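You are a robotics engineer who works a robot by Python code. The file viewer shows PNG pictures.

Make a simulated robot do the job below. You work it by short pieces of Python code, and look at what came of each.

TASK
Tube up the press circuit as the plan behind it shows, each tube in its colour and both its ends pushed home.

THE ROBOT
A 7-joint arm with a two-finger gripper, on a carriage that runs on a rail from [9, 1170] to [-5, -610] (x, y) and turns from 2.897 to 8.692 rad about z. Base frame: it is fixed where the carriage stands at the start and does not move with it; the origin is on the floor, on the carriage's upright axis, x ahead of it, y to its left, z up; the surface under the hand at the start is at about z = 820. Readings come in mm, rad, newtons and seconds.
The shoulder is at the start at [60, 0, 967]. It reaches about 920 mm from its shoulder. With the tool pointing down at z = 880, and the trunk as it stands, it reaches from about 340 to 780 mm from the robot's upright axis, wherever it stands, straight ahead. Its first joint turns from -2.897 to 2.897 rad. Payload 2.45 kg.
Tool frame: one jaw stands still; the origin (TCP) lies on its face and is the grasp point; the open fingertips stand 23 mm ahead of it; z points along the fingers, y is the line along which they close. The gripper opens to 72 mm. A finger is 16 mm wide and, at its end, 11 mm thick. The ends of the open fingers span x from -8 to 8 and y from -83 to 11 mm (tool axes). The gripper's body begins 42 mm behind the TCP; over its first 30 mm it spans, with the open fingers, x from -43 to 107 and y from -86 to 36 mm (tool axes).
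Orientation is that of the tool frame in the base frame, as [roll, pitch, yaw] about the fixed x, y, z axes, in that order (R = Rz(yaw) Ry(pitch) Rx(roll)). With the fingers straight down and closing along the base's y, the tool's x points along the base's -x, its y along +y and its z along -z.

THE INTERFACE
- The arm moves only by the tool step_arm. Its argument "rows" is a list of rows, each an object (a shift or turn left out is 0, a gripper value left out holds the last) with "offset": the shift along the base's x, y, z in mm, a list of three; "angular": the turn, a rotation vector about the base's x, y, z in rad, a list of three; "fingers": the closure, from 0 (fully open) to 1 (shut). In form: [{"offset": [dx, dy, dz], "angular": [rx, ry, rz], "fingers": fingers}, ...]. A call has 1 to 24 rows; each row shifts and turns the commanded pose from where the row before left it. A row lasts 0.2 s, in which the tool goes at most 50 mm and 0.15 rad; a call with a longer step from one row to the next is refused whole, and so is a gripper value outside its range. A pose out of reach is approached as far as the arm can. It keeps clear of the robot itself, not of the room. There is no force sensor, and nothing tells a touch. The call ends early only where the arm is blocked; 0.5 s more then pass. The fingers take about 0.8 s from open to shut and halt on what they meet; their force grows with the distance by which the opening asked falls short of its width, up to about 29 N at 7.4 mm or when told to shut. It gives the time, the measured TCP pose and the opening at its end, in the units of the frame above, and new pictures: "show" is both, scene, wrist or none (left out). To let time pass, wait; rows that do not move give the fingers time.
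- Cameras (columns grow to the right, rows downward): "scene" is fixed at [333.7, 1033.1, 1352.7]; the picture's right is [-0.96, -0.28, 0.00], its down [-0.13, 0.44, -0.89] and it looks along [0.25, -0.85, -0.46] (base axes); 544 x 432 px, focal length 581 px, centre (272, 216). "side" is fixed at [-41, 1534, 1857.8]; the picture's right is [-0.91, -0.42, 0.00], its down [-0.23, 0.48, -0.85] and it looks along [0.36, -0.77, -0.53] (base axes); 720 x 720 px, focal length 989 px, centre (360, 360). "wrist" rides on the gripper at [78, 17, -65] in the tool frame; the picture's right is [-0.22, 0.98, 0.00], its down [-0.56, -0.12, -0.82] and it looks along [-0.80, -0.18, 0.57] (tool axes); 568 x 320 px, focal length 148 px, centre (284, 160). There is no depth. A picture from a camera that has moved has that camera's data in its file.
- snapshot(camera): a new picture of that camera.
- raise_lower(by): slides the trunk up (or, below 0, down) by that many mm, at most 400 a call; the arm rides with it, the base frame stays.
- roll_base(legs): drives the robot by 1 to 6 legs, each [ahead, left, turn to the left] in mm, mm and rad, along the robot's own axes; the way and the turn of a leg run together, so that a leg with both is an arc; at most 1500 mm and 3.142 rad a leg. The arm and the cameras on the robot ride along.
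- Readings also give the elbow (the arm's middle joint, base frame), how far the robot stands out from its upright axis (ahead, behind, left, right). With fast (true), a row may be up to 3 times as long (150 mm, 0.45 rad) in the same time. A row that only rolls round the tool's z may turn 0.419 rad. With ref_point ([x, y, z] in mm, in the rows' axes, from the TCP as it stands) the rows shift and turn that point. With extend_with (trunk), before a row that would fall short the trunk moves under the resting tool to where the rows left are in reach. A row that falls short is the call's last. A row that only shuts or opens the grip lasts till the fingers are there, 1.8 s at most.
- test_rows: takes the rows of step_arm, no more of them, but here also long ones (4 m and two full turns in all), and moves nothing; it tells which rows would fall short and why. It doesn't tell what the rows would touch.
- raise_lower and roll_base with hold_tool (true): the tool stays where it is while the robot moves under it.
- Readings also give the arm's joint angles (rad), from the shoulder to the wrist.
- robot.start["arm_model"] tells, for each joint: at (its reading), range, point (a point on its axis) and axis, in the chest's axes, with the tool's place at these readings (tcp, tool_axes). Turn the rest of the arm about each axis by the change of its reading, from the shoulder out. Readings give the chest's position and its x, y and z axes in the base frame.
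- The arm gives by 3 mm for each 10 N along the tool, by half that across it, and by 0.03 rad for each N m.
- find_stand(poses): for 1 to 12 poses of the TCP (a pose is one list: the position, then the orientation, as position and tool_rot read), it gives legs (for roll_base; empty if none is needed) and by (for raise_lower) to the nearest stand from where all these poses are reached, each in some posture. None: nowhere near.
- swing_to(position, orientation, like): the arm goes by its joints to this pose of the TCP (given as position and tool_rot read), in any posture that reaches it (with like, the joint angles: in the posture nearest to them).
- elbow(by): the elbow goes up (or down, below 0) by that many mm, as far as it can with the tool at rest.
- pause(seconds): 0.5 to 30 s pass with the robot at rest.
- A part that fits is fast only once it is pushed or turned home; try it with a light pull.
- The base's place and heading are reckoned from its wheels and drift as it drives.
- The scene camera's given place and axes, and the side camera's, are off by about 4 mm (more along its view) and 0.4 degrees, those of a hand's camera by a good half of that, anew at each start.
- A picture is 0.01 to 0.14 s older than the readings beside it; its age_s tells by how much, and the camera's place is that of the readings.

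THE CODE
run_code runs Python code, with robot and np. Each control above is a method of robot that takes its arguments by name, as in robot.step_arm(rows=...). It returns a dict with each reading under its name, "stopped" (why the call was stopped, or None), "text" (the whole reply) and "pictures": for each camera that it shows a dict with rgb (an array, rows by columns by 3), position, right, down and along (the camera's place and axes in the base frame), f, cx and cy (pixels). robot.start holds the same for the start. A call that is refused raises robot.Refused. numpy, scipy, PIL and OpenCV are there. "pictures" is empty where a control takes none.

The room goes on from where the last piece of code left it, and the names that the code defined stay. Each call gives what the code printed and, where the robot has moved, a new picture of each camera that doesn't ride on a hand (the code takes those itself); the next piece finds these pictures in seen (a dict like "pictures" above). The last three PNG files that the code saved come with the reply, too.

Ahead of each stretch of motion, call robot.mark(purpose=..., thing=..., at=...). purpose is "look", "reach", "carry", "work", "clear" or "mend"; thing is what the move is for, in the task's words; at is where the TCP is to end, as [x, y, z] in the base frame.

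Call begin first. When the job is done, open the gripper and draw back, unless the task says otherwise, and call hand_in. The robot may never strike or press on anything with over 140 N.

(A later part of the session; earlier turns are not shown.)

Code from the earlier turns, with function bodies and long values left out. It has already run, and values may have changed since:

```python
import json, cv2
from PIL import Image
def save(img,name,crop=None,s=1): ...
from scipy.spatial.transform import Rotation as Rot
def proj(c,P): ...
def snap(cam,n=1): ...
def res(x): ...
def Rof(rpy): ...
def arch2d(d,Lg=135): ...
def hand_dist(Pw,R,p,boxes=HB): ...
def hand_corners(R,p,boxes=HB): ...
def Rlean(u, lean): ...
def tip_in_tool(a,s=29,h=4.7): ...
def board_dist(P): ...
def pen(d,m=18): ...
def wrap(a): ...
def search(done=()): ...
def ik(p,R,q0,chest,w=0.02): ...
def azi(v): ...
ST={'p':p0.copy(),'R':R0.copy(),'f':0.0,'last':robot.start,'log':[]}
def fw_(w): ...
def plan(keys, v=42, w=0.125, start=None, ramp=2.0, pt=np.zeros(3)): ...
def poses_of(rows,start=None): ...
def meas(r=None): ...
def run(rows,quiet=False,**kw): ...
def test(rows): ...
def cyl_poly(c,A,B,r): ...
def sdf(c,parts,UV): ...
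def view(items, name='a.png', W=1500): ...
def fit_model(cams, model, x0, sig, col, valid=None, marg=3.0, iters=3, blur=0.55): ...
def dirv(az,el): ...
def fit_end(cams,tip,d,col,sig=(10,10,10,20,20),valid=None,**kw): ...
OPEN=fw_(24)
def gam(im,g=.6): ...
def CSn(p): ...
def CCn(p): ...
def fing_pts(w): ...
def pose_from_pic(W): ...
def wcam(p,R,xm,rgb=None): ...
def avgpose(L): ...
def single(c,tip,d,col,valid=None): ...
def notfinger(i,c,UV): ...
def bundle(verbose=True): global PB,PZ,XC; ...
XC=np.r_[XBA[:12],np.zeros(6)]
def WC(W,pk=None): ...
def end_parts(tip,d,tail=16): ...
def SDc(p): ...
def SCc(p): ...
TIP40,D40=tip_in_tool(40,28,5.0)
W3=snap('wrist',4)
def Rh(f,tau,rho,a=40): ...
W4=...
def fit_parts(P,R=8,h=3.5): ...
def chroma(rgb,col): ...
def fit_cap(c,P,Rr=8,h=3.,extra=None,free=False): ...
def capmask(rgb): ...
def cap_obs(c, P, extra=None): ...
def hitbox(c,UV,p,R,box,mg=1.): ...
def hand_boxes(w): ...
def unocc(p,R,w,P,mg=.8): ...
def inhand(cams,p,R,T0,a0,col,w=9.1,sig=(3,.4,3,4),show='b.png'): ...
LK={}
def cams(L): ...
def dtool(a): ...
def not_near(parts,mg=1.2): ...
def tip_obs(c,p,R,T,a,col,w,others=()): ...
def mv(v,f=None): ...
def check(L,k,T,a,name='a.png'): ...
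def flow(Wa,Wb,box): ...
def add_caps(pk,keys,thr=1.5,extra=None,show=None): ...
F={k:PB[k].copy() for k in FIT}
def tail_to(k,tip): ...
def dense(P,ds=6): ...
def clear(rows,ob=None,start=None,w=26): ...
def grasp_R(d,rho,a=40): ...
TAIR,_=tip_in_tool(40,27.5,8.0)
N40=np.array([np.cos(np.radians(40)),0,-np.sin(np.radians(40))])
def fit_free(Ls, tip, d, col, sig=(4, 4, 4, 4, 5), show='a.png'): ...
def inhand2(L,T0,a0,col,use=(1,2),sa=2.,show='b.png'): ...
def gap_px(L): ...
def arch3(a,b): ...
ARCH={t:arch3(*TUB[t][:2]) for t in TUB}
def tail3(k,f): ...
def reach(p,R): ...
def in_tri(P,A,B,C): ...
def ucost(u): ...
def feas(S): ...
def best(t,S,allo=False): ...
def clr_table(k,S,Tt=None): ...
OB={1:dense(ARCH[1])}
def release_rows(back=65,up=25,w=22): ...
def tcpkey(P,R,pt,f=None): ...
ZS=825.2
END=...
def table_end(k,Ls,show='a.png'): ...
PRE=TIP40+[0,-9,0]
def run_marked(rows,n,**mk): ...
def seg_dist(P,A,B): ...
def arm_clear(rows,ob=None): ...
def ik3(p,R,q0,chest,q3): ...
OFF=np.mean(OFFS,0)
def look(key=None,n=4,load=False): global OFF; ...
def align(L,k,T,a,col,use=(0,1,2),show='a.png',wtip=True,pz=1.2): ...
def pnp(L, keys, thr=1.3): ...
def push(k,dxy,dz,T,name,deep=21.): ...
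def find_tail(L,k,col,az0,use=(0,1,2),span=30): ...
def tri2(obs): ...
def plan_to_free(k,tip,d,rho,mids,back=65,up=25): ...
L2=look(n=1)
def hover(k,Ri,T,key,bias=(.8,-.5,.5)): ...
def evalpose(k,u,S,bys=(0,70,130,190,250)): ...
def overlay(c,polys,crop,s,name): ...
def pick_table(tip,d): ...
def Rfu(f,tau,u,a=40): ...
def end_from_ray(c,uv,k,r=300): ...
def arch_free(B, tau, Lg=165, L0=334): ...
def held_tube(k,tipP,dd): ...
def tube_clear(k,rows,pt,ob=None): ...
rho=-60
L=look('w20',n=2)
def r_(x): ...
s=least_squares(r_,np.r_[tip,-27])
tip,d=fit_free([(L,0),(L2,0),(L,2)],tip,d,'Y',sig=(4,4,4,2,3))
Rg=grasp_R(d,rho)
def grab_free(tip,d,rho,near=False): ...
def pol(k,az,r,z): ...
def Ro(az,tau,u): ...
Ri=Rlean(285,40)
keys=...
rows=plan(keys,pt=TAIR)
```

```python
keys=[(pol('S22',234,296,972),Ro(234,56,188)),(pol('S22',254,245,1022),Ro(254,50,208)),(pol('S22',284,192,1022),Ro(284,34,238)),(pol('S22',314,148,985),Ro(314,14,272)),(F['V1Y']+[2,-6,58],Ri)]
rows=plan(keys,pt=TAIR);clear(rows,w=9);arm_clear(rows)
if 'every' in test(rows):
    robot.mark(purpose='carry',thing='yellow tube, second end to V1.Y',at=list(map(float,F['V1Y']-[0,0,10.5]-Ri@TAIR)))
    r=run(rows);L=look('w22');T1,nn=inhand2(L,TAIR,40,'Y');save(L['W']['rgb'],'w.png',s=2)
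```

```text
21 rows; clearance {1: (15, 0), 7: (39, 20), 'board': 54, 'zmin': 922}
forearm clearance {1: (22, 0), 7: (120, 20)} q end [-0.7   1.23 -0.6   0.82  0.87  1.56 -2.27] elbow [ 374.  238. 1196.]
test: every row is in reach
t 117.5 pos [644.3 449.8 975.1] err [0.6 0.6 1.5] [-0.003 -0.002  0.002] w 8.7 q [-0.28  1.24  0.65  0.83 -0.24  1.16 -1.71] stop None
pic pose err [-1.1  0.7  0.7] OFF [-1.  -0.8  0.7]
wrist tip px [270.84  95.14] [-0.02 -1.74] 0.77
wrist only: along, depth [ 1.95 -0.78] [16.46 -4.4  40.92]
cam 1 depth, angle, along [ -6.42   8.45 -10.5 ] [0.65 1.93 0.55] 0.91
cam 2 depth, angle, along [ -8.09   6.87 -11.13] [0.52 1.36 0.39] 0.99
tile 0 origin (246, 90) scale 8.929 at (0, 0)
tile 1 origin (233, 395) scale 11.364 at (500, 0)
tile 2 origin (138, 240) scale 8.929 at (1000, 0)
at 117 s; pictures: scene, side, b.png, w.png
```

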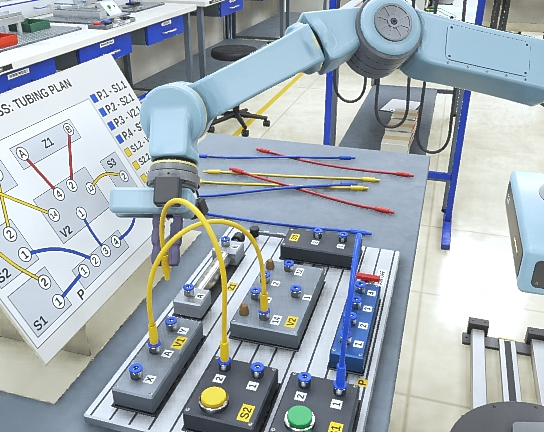

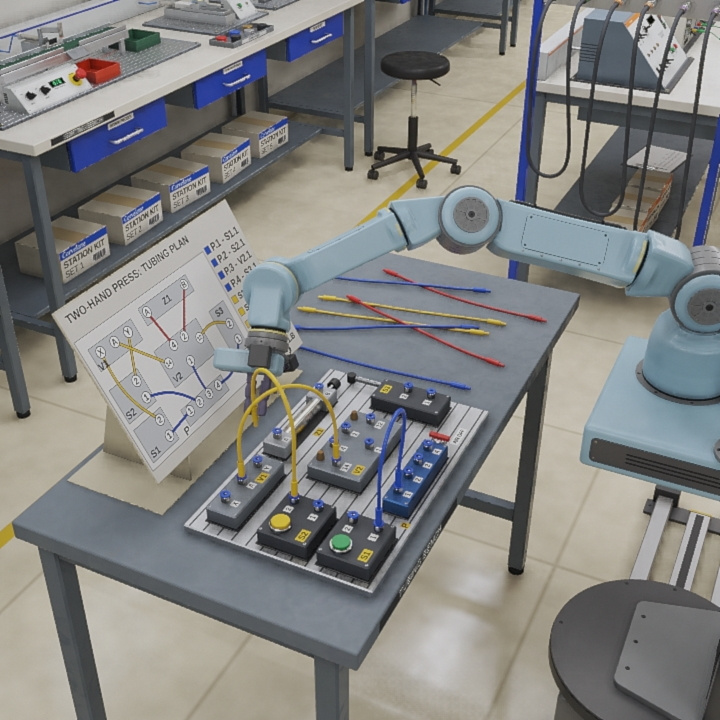

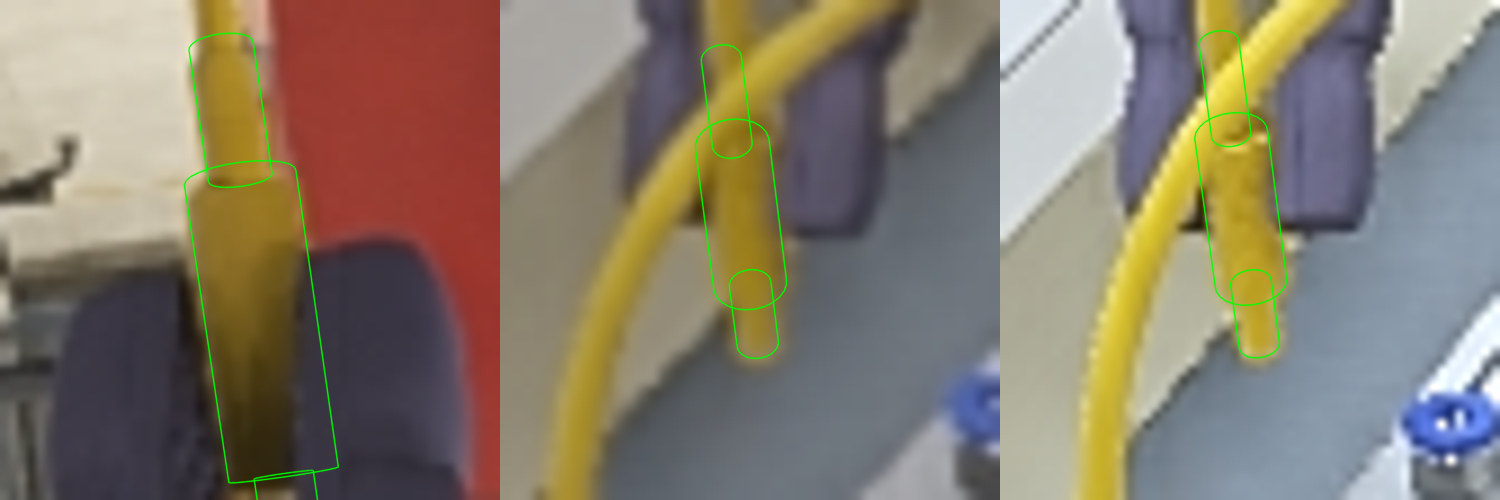

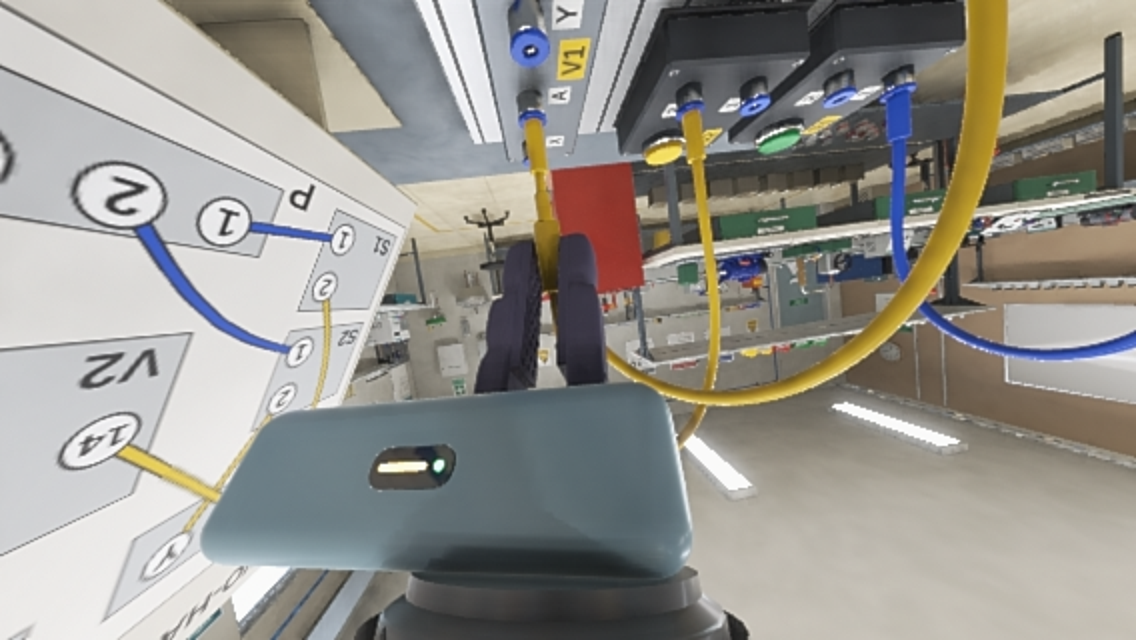

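```python
T=TAIR+[0,.6,0]-0.3*D40;A_=40.;Ri=Rlean(265,A_)
rr=plan([(F['V1Y']+[0,0,13]-OFF,Ri)],pt=T,v=22,ramp=1)+[mv([0,0,-24])];clear(rr,w=9)
L=hover('V1Y',Ri,T,'w23',bias=(.8,0,.5))
T1,nn=inhand2(L,T,40,'Y',use=(),show=None)
D=align(L,'V1Y',T,A_,'Y');x=pnp(L,['V1Y','V1X','S21','S12']);save(L['W']['rgb'],'w.png',(240,60,320,160),8)
```

```text
5 rows; clearance {1: (174, 4), 7: (27, 4), 'board': 34, 'zmin': 879}
t 118.6 pos [636.7 458.4 928.4] err [-1.2  1.1  1.4] [ 0.005 -0.002 -0.002] w 8.7 q [-0.27  1.19  0.6   1.12 -0.04  0.61 -1.31] stop None
pic pose err [-2.2  1.1  1.3] OFF [-1.1 -0.7  0.8]
wrist tip px [270.89  97.26] [-0.03 -0.39] 0.63
wrist only: along, depth [ 0.41 -0.08] [15.81 -4.4  39.06]
cam 0 cap shift [ 2.24 -0.65] 0.8 tip shift [-0.03 -0.39] [0.06 0.12] 0.63
cam 1 cap shift [-0.03  0.02] 0.4 tip shift [-1.65 -1.86] [0.19 0.39] 0.44
cam 2 cap shift [-0.03 -0.16] 0.9 tip shift [-2.09 -1.44] [0.15 0.26] 0.41
correction [-2.22  0.67 -0.14] sd [0.17 0.34 0.31] res [-0.2  0.5  0.1 -1.  -0.7 -0.6] tip->hole [ -1.14  -0.44 -13.01]
tile 0 origin (238, 61) scale 8.333 at (0, 0)
tile 1 origin (237, 435) scale 12.5 at (500, 0)
tile 2 origin (144, 290) scale 9.615 at (1000, 0)
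pnp ['V1Y', 'V1X', 'S21'] hand shift [ 2.09 -0.34  0.21] [ 0.0013 -0.0009  0.0025] sd [0.28 0.45 0.27] res [-0.3 -0.   0.6  0.1 -0.1 -0. ]
at 119 s; pictures: scene, side, a.png, w.png
```

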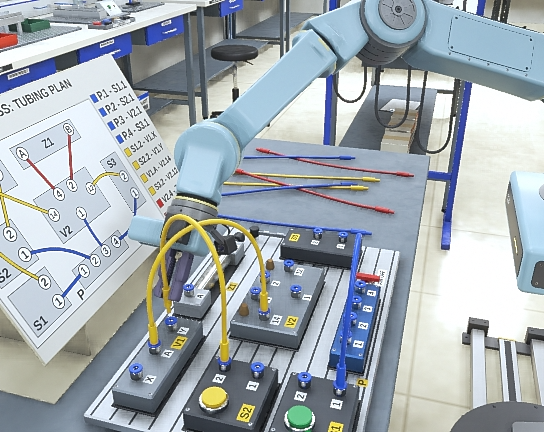

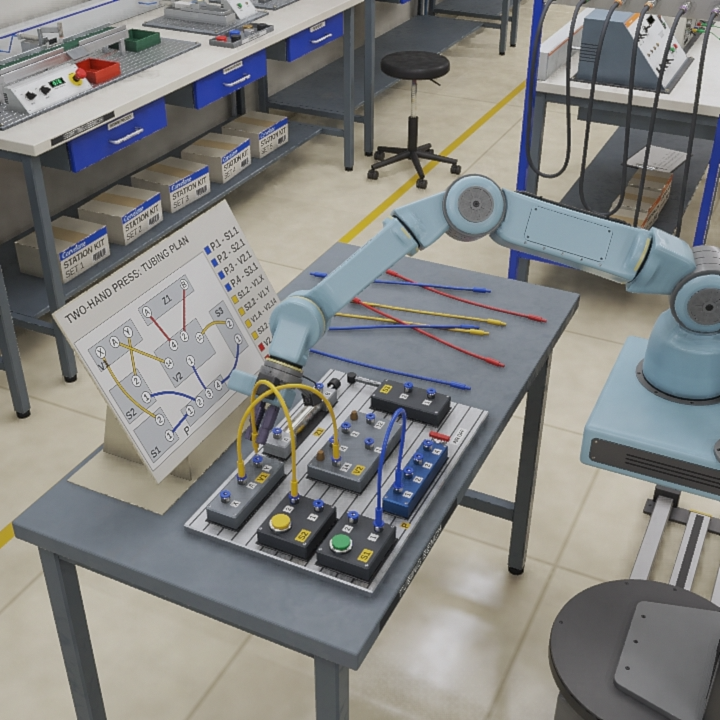

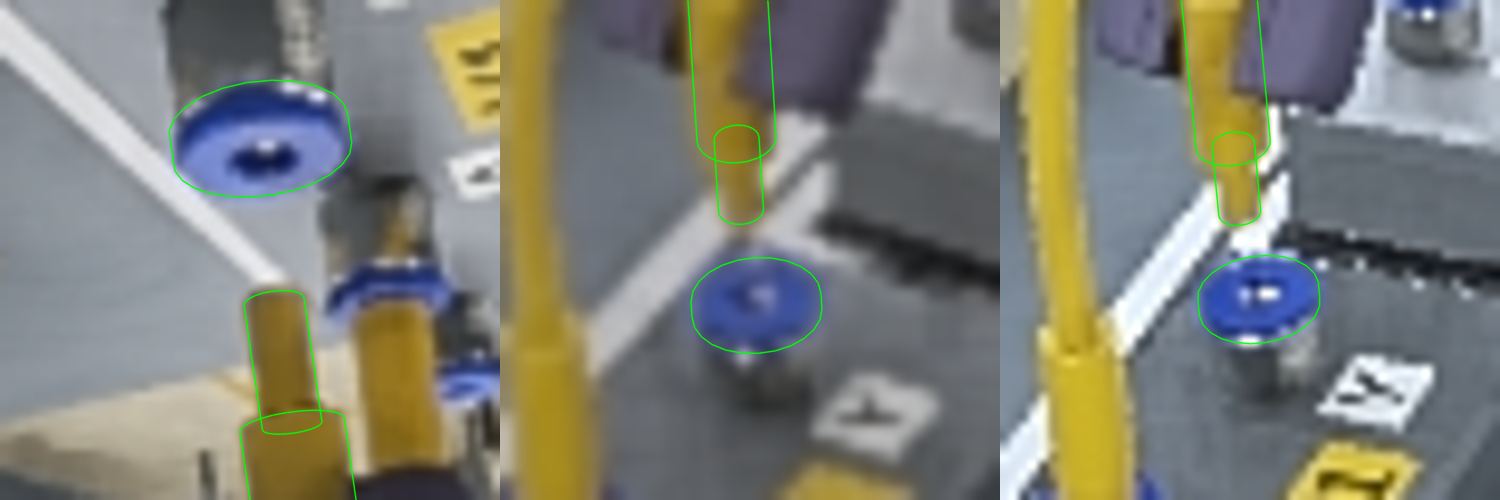

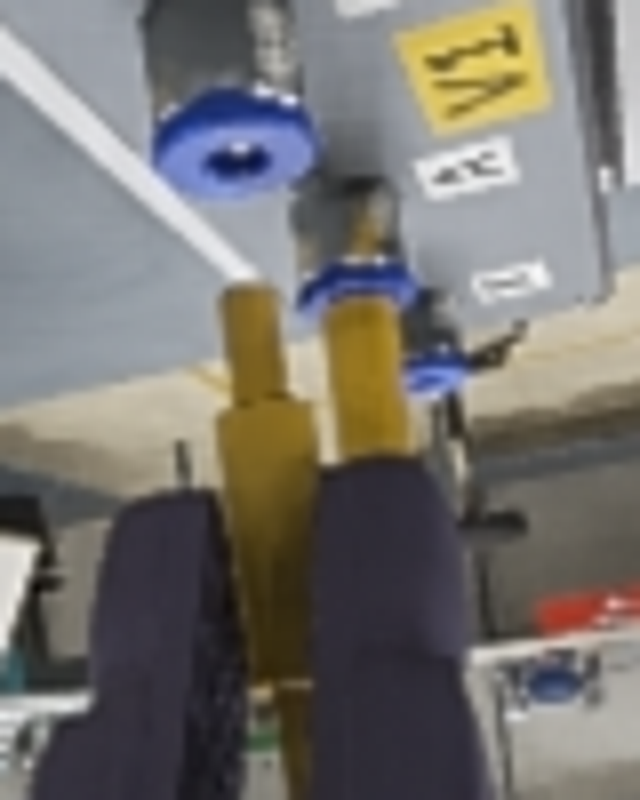

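```python
push('V1Y',[-1.1,-.65],13.0,T,'yellow tube into V1.Y')
```

```text
t 120.1 pos [635.2 457.1 912. ] err [-1.6  0.5  5. ] [ 0.005 -0.002 -0.001] w 8.7 q [-0.27  1.22  0.6   1.12 -0.04  0.59 -1.32] stop None
depth after 7 mm: 2.4
pressed: depth 10.2 give 10.8 None
t 121.9 pos [634.7 457.6 905.5] err [-2.1  1.  -0.9] [ 0.001 -0.001 -0.002] w 8.7 q [-0.27  1.23  0.6   1.11 -0.05  0.58 -1.32] stop None
pulled: depth 9.7 collar moved px (array([-0.23, -0.02]), 0.993) sleeve moved px (array([0.15, 0.02]), 0.958)
at 122 s; pictures: scene, side, b.png
```

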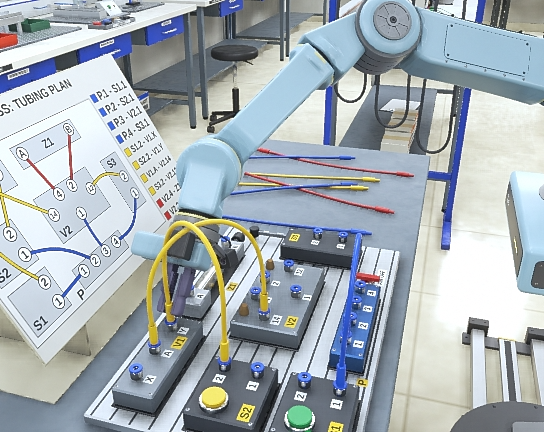

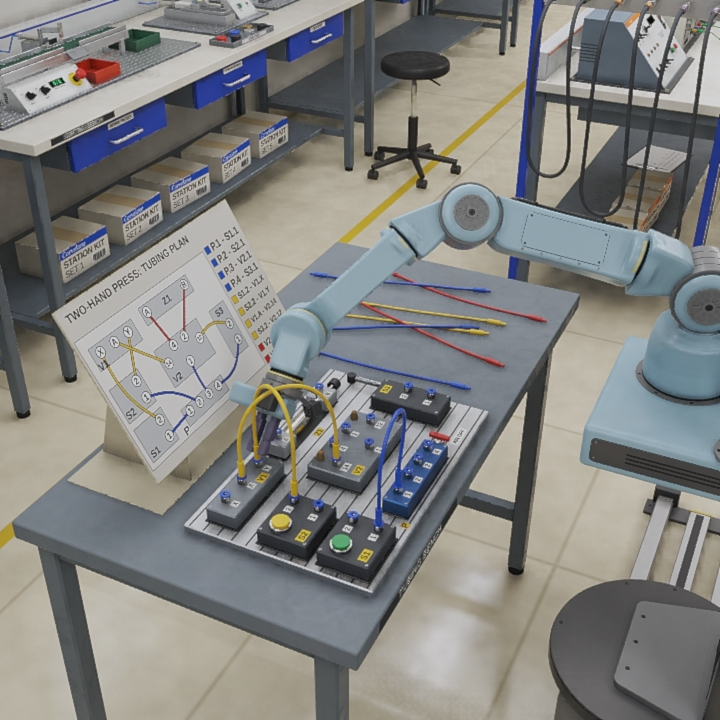

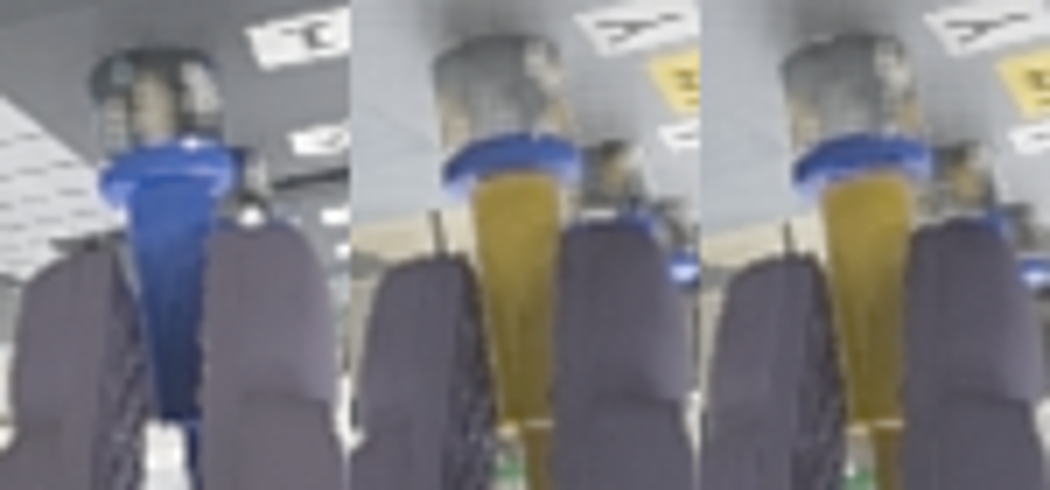

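```python
OB[6]=dense(ARCH[6])
def go_table(k,mids,thing,prev,back=45,up=35,do=True):
    tip,d=END[k];tip=np.r_[tip[:2],ZS];Rg=Rlean(azi(d),-50)
    rows,st,keys=release_rows(back,up)
    keys+=mids+[tcpkey(tip+[0,0,30]-OFF,Rg,PRE,OPEN)]
    rows=rows+plan(keys,start=st);clear(rows[4:],start=poses_of(rows[:4])[-1]);arm_clear(rows)
    if 'every' in test(rows) and do:
        robot.mark(purpose='clear',thing=prev,at=list(map(float,keys[1][0])))
        run_marked(rows,7,purpose='reach',thing=thing,at=list(map(float,tip-Rg@TIP40)));return True
if go_table('B2n',[((610,200,1010),Rlean(248,12),OPEN),((575,-150,960),Rlean(210,-32))],'blue tube for P.2 - S2.1','yellow tube in V1.Y'):
    L=look('w24');tip,d=table_end('B2n',[(L,0),(L,2)])
    save(L['S']['rgb'],'b.png',(210,370,430,540),5)
```

```text
22 rows; clearance {1: (172, 0), 7: (34, 1), 6: (8, 0), 'board': 47, 'zmin': 849}
forearm clearance {1: (181, 2), 7: (67, 2), 6: (84, 0)} q end [ 0.58  1.35  0.48  0.95 -1.66  2.24 -1.1 ] elbow [ 408. -205. 1148.]
test: every row is in reach
t 128.2 pos [ 552.1 -291.9  872.1] err [-0.6 -0.4  1.8] [ 0.002 -0.001  0.003] w 24.2 q [ 0.23  1.33 -0.39  0.96 -0.78  1.91 -1.29] stop None
pic pose err [-1.5 -0.9  2.1] OFF [-1.2 -0.5  1. ]
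end [ 516.1 -317.6  824.9  199.8   -3.1] sd [0.14 0.13 0.3  0.3  0.65] rms 0.32
tile 0 origin (240, 95) scale 10.606 at (0, 0)
tile 1 origin (327, 138) scale 17.5 at (700, 0)
at 128 s; pictures: scene, side, a.png, b.png
```

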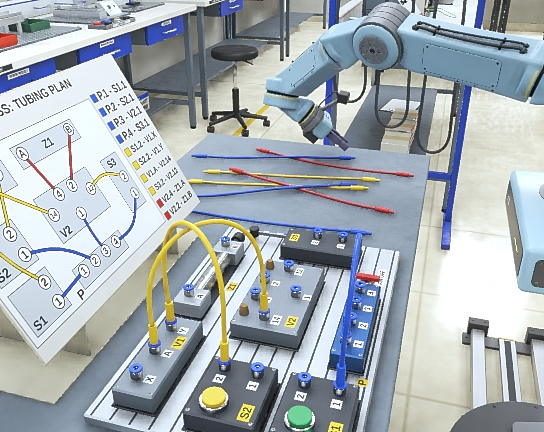

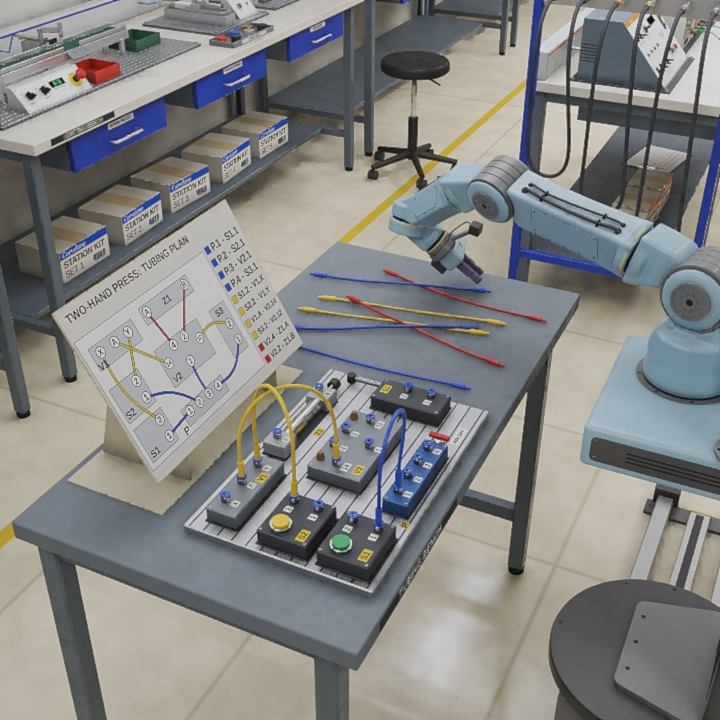

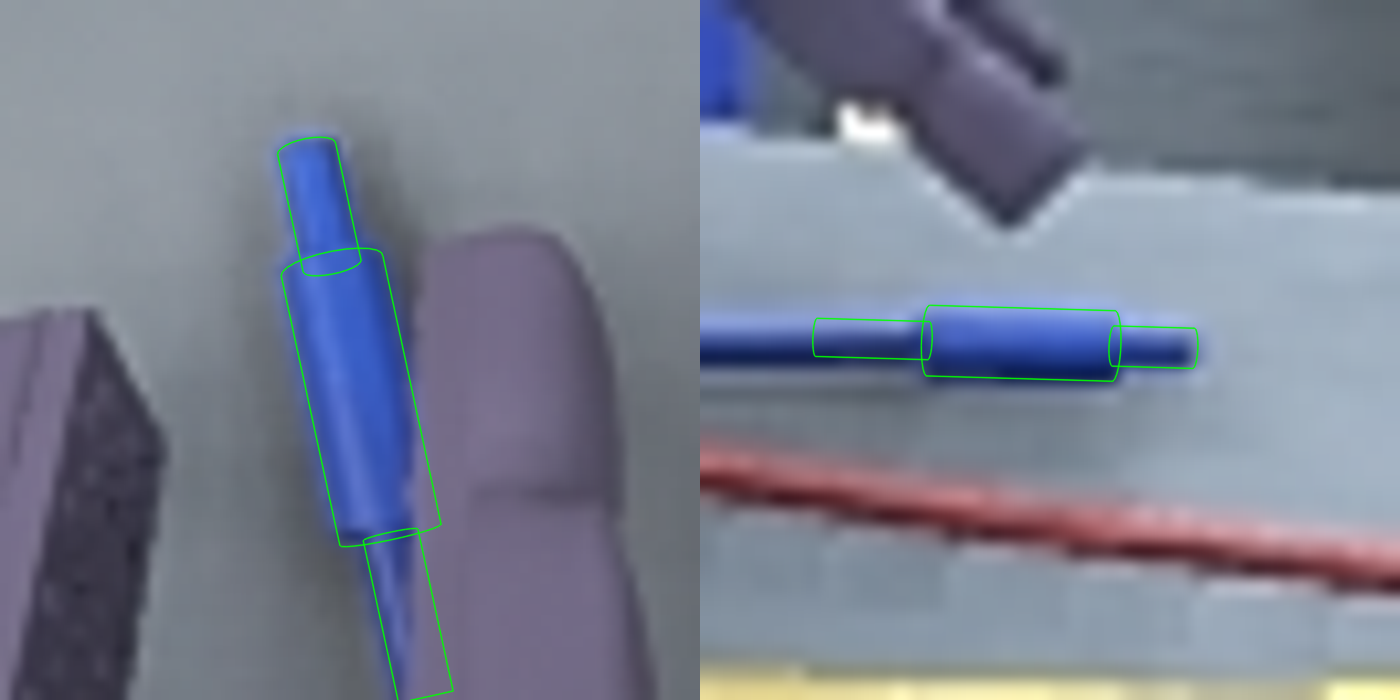

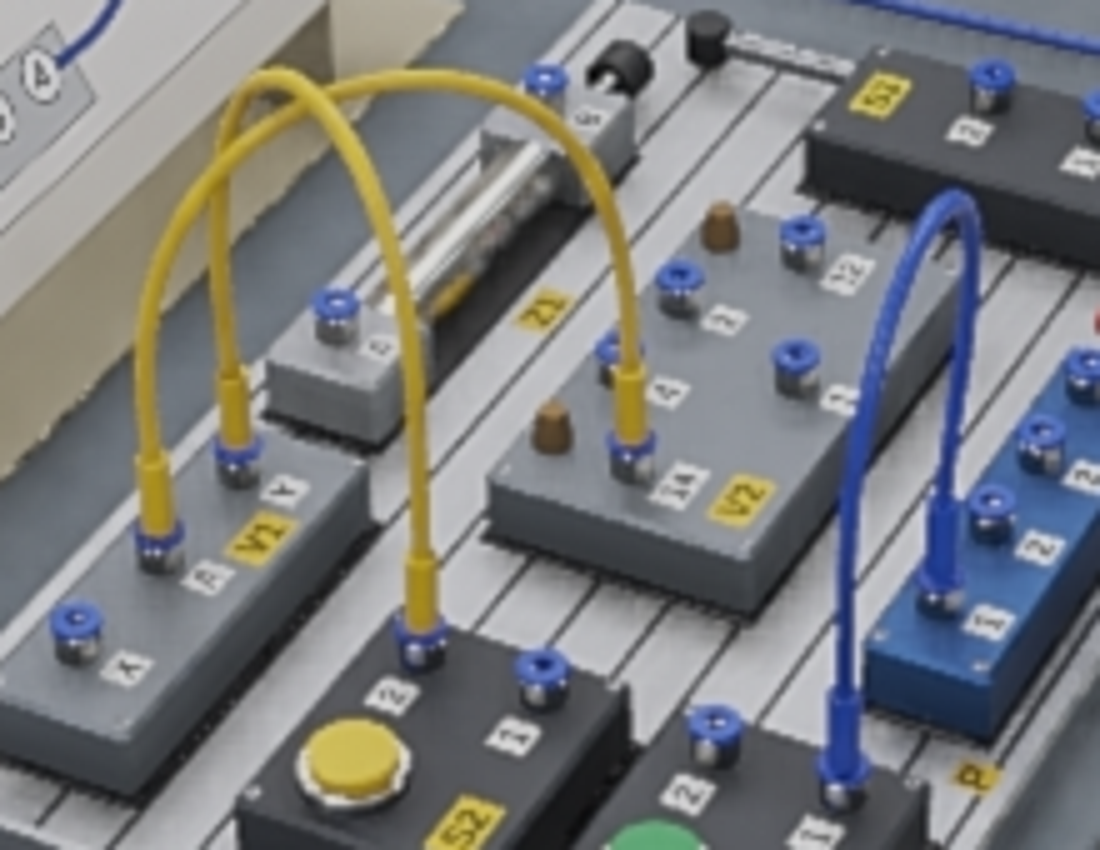

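```python
f0=azi(d)-180;Rg=pick_table(tip,d)
keys=[(tip+[0,0,35],Rh(f0,86,0)),((525,-280,995),Rh(f0-18,42,5)),((505,-110,1075),Rh(-45,24,10))]
rows=plan(keys,pt=TIP40);clear(rows,w=9)
if 'every' in test(rows):
    robot.mark(purpose='carry',thing='blue tube, first end to S2.1',at=list(map(float,F['S21']-[0,0,10.5]-Rlean(90,40)@TIP40)))
    run(rows);pb=meas();r=robot.roll_base(legs=[[0,200,0]]);ST['last']=r;print(r['text'])
    W=snap('wrist',2);print(pose_from_pic(W)[0]-ST['p'],meas()[0]-ST['p'],Rot.from_matrix(meas()[1]@ST['R'].T).as_rotvec())
```

```text
t 130.3 pos [ 551.8 -297.7  841.7] err [-1.5  0.   1.9] [-0.001  0.001  0.001] w 9.1 q [ 0.23  1.38 -0.37  0.96 -0.77  1.81 -1.26] stop None
17 rows; clearance {1: (463, 16), 7: (472, 16), 6: (539, 16), 'board': 319, 'zmin': 822}
test: every row is in reach
t 134.2 pos [ 508.5 -109.3 1121.8] err [1.  0.1 3.1] [-0.     0.002  0.001] w 8.9 q [-0.13  0.26 -0.42  2.03 -0.05  0.67  0.11] stop None
time_s: 136.0
position: [508.5, 93.5, 1120.3]
tool_rot: [3.073, 0.284, 2.507]
width: 8.9
joint angles: [-0.129, 0.267, -0.415, 2.028, -0.051, 0.674, 0.106]
elbow: [201.6, 205.0, 1476.2]
trunk travel left (down, up): [-575.0, 15.0]
robot x, y, heading: [-1.2, 198.5, 0.007]
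stands out: [536.0, 228.0, 1181.0, 1022.0]
chest position: [0.7, 198.7, 1091.1]
chest axes: [[1.0, 0.0057, -0.0001], [-0.0057, 1.0, -0.0002], [0.0001, 0.0002, 1.0]]
[  1.78244132 204.27118552   2.16490543] [  1.01442322 202.92964902   1.59567189] [-0.00378217  0.00304396  0.010361  ]
at 136 s; pictures: scene, side
```

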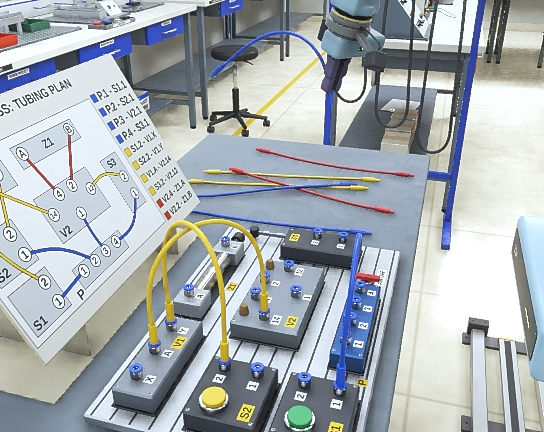

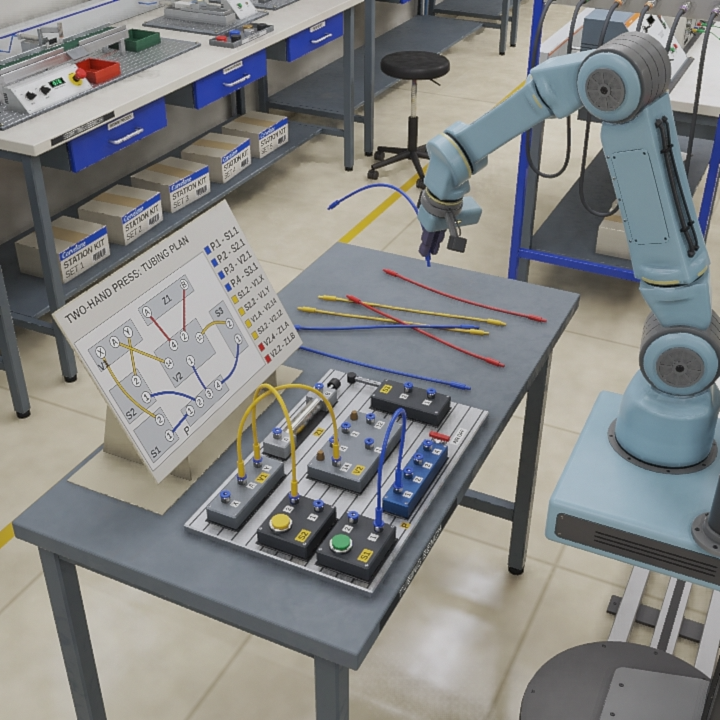

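```python
ST['p'],ST['R']=avgpose([pose_from_pic(W),meas()]);OFFS=[np.zeros(3)]*2;OFF=np.zeros(3)
L=look('w25');T=np.array([12.0,-4.65,43.0]);A_=40.4;p,R=L['pose'];cs=cams(L);t_=p+R@T;d_=R@dtool(A_)
view([(c,t_-18*d_,h,end_parts(t_,d_)) for c,h in zip(cs,(28,22,28))])
overlay(cs[0],[np.array([F[k] for k in F if (F[k]-cs[0]['position'])@cs[0]['along']>30]),np.array([END[k][0] for k in('R1n','R2n','Y2n','Y3n','B3n','B4n')])],(0,0,568,320),2.5,'w.png');
```

```text
pic pose err [ 1.2  0.8 -0.2] OFF [ 0.2  0.  -0.1]
tile 0 origin (247, 93) scale 8.929 at (0, 0)
tile 1 origin (405, 235) scale 11.364 at (500, 0)
tile 2 origin (301, 66) scale 8.929 at (1000, 0)
at 140 s; pictures: a.png, w.png
```

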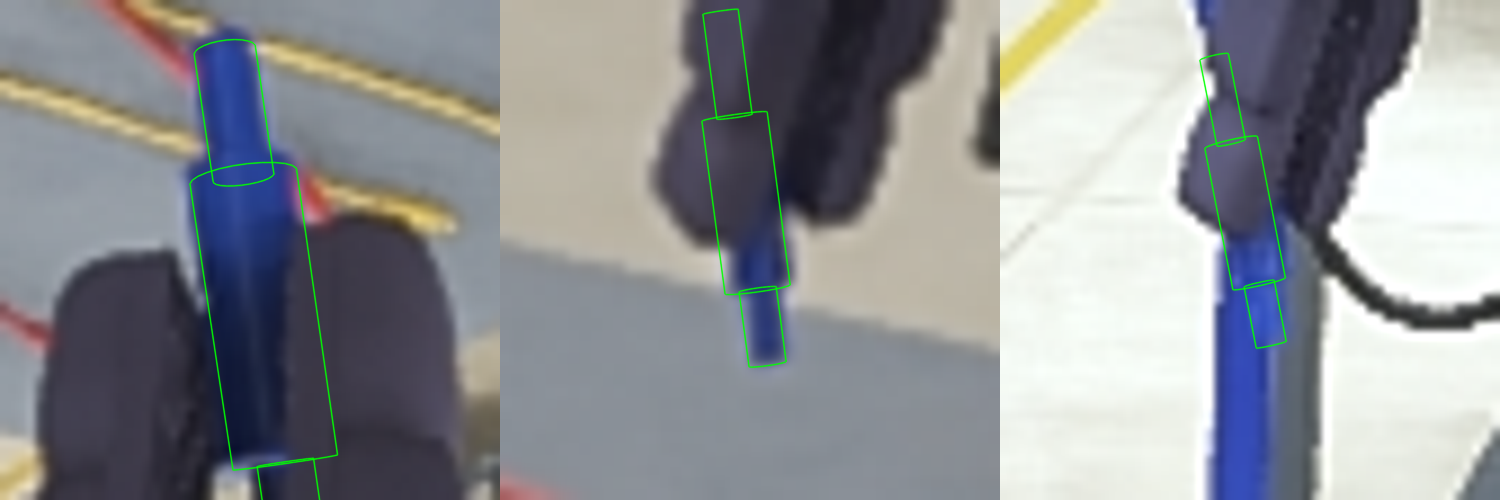

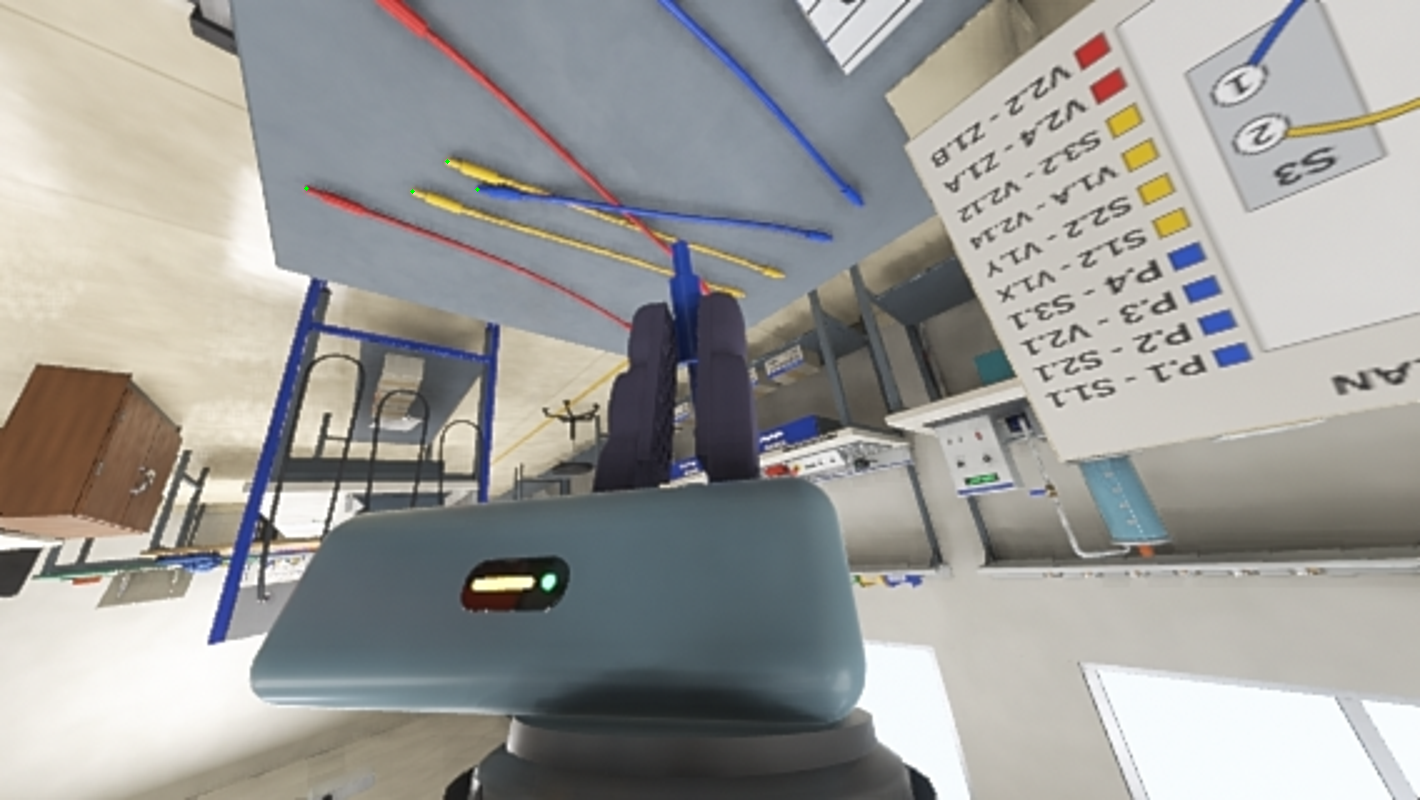

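```python
ims=[('t1a',W3['rgb']),('t1a',W4['rgb']),('t1b',LK['w8']['W']['rgb']),('t7a',LK['w13']['W']['rgb']),('t6a',LK['w19']['W']['rgb']),('t6b',LK['w23']['W']['rgb']),('now',L['W']['rgb'])]
tiles=[]
for n_,im in ims:
    t=np.array(Image.fromarray(gam(im[92:152,262:286],.55)).resize((24*9,60*9),Image.BICUBIC))
    for y in range(0,540,45):cv2.line(t,(0,y),(6,y),(255,0,0))
    tiles.append(t)
Image.fromarray(np.hstack(tiles)).save('a.png')
c0=wcam(np.zeros(3),np.eye(3),XC[12:18])
for n_ in(-20,-18,-16,-14):
    Tt=np.array([0,-4.6,0])+n_*N40+40.8*D40;print(n_,proj(c0,[Tt,Tt-11.5*D40+5*N40,Tt-38*D40+5*N40]).round(2).tolist())
for nm,LL,col in(('w5',LK['w5'],'B'),('w8',LK['w8'],'B'),('w13',LK['w13'],'Y'),('w19',LK['w19'],'Y'),('w23',LK['w23'],'Y'),('now',L,'B')):
    print(nm,tip_obs(cams(LL)[0],*LL['pose'],np.array([12.5,-4.6,42.]),40,col,9.1)[0].round(2))
```

```text
-20 [[272.69, 99.08], [273.28, 111.78], [278.08, 144.6]]
-18 [[272.09, 98.34], [272.67, 111.23], [277.56, 144.6]]
-16 [[271.47, 97.58], [272.04, 110.66], [277.02, 144.6]]
-14 [[270.83, 96.79], [271.39, 110.07], [276.46, 144.6]]
w5 [272.19  97.89]
w8 [270.91  98.59]
w13 [272.52  98.26]
w19 [272.28  98.63]
w23 [270.92  97.45]
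now [271.83  97.64]
at 140 s; pictures: a.png
```

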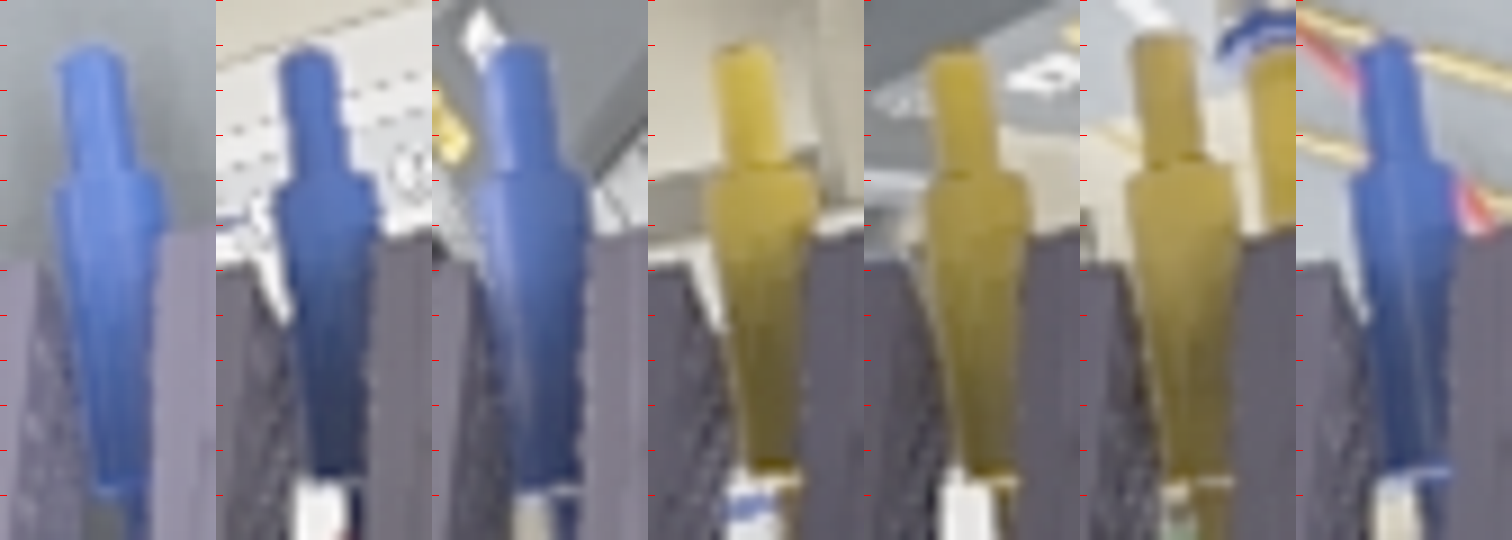

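```python
T=np.array([13.6,-4.6,42.8]);A_=38.8
keys=[((500,330,1090),Rfu(268,18,108)),((504,505,1080),Rfu(252,13,92)),(F['S21']+[0,0,150],Rfu(252,9,90)),(F['S21']+[0,0,55],Rfu(252,3,90))]
rows=plan(keys,pt=T);clear(rows,w=9);arm_clear(rows)
if 'every' in test(rows):
    run(rows);L=look('w26');save(L['W']['rgb'],'w.png',s=2);x=pnp(L,['S21','S12','V21','V24','P2','P3','V22'])
```

```text
17 rows; clearance {1: (31, 16), 7: (79, 14), 6: (21, 16), 'board': 210, 'zmin': 950}
forearm clearance {1: (128, 16), 7: (162, 16), 6: (121, 16)} q end [-1.    1.   -0.41  1.28 -0.63  1.59  1.87] elbow [ 269.  494. 1280.]
test: every row is in reach
t 146.0 pos [510.7 539.1 971.5] err [ 1.3  1.6 -1.5] [-0.004 -0.003  0.003] w 8.9 q [-1.08  1.04 -0.58  1.28 -0.48  1.57  1.78] stop None
pic pose err [ 2.2  0.5 -1.8] OFF [ 0.7  0.4 -0.6]
pnp ['S21', 'S12', 'V21', 'P2', 'P3'] hand shift [2.14 1.65 0.92] [-0.0013 -0.0012 -0.0035] sd [0.39 0.53 0.55] res [ 0.1  0.2 -0.  -0.3  0.2 -0.   0.2  0.3 -0.6 -0. ]
at 147 s; pictures: scene, side, w.png
```

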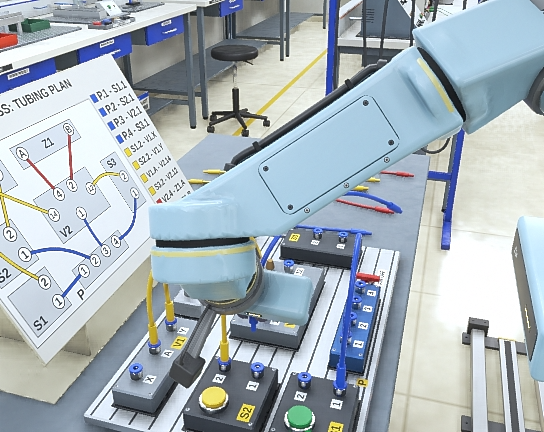

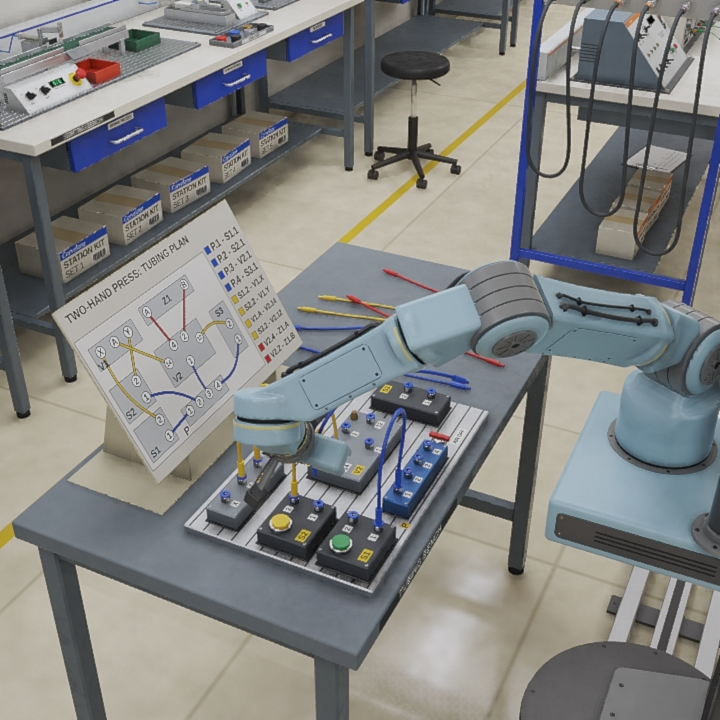

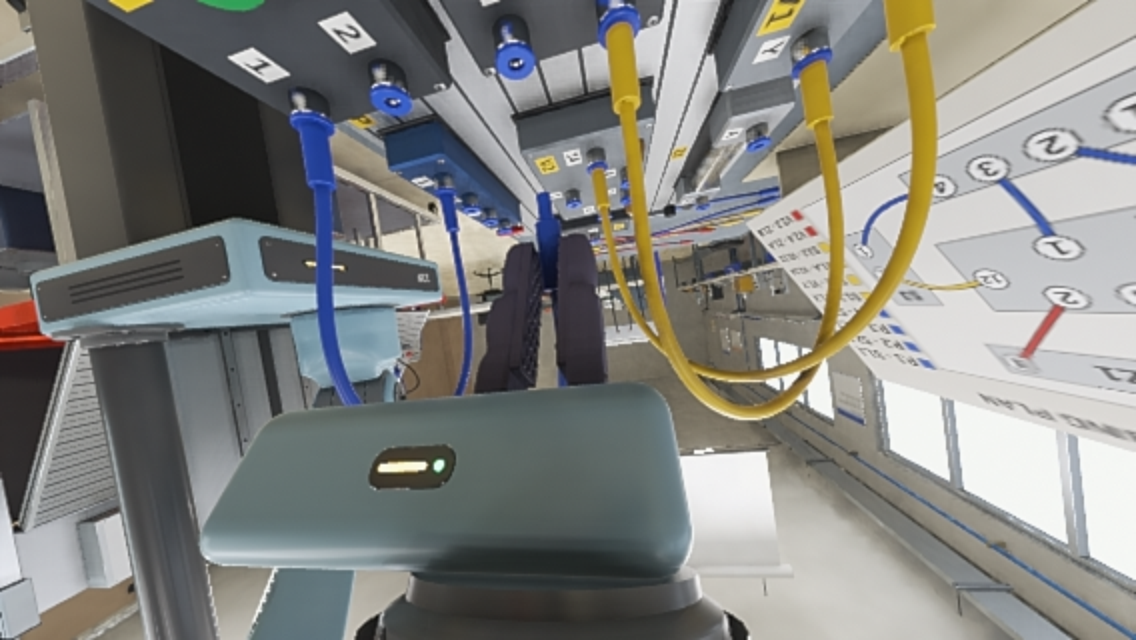

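```python
p,R=L['pose'];Lc=dict(L);Lc['pose']=(p+x[:3],Rot.from_rotvec(x[3:]).as_matrix()@R)
T1,nn=inhand2(Lc,T,A_,'B',use=(2,),show='b.png')
Ri=Rlean(90,A_);L=hover('S21',Ri,T,'w27',bias=(2.1,1.6,.9))
D=align(L,'S21',T,A_,'B',use=(0,));x=pnp(L,['S21','S12','V21','P2','P3','ZA'])
p,R=L['pose'];print('by pnp',(F['S21']-(p+x[:3]+Rot.from_rotvec(x[3:]).as_matrix()@R@T)).round(2))
view([(c,F['S21']+[0,0,8],h,end_parts(p+x[:3]+R@T,R@dtool(A_))[:1]+fit_parts(F['S21'],8.3,2.5)) for c,h in zip(cams(L)[1:],(20,26))],'c.png',W=1000)
```

```text
wrist tip px [271.63  97.31] [-0.14  0.2 ] 0.38
wrist only: along, depth [-0.38  0.55] [13.79 -4.5  42.16]
cam 2 depth, angle, along [-0.05  0.16  0.46] [0.86 3.96 0.61] 0.49
tile 0 origin (247, 92) scale 12.5 at (0, 0)
tile 1 origin (225, 290) scale 12.5 at (700, 0)
t 149.3 pos [508.6 537.4 929.2] err [ 1.3  0.7 -1. ] [-0.001 -0.004  0.   ] w 8.9 q [-1.08  1.12 -0.57  1.28 -0.45  1.53  1.81] stop None
pic pose err [ 1.   1.  -1.7] OFF [ 0.8  0.5 -0.8]
cam 0 cap shift [-1.5   0.85] 0.9 tip shift [-0.25 -0.  ] [0.06 0.13] 0.53
correction [-1.34  0.04  0.51] sd [0.3  1.07 0.58] res [-0.2  0.1] tip->hole [  0.42   1.34 -11.12]
tile 0 origin (243, 61) scale 11.667 at (0, 0)
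pnp ['S21', 'S12', 'P2', 'P3'] hand shift [1.88 2.   0.19] [-0.0025 -0.0013 -0.0082] sd [0.36 0.69 0.39] res [ 0.3  0.2  0.1 -0.4 -0.4  0.1 -0.4  0.4]
by pnp [ -0.05  -0.63 -11.86]
tile 0 origin (298, 479) scale 12.5 at (0, 0)
tile 1 origin (231, 336) scale 9.615 at (500, 0)
at 150 s; pictures: scene, side, b.png, a.png, c.png
```

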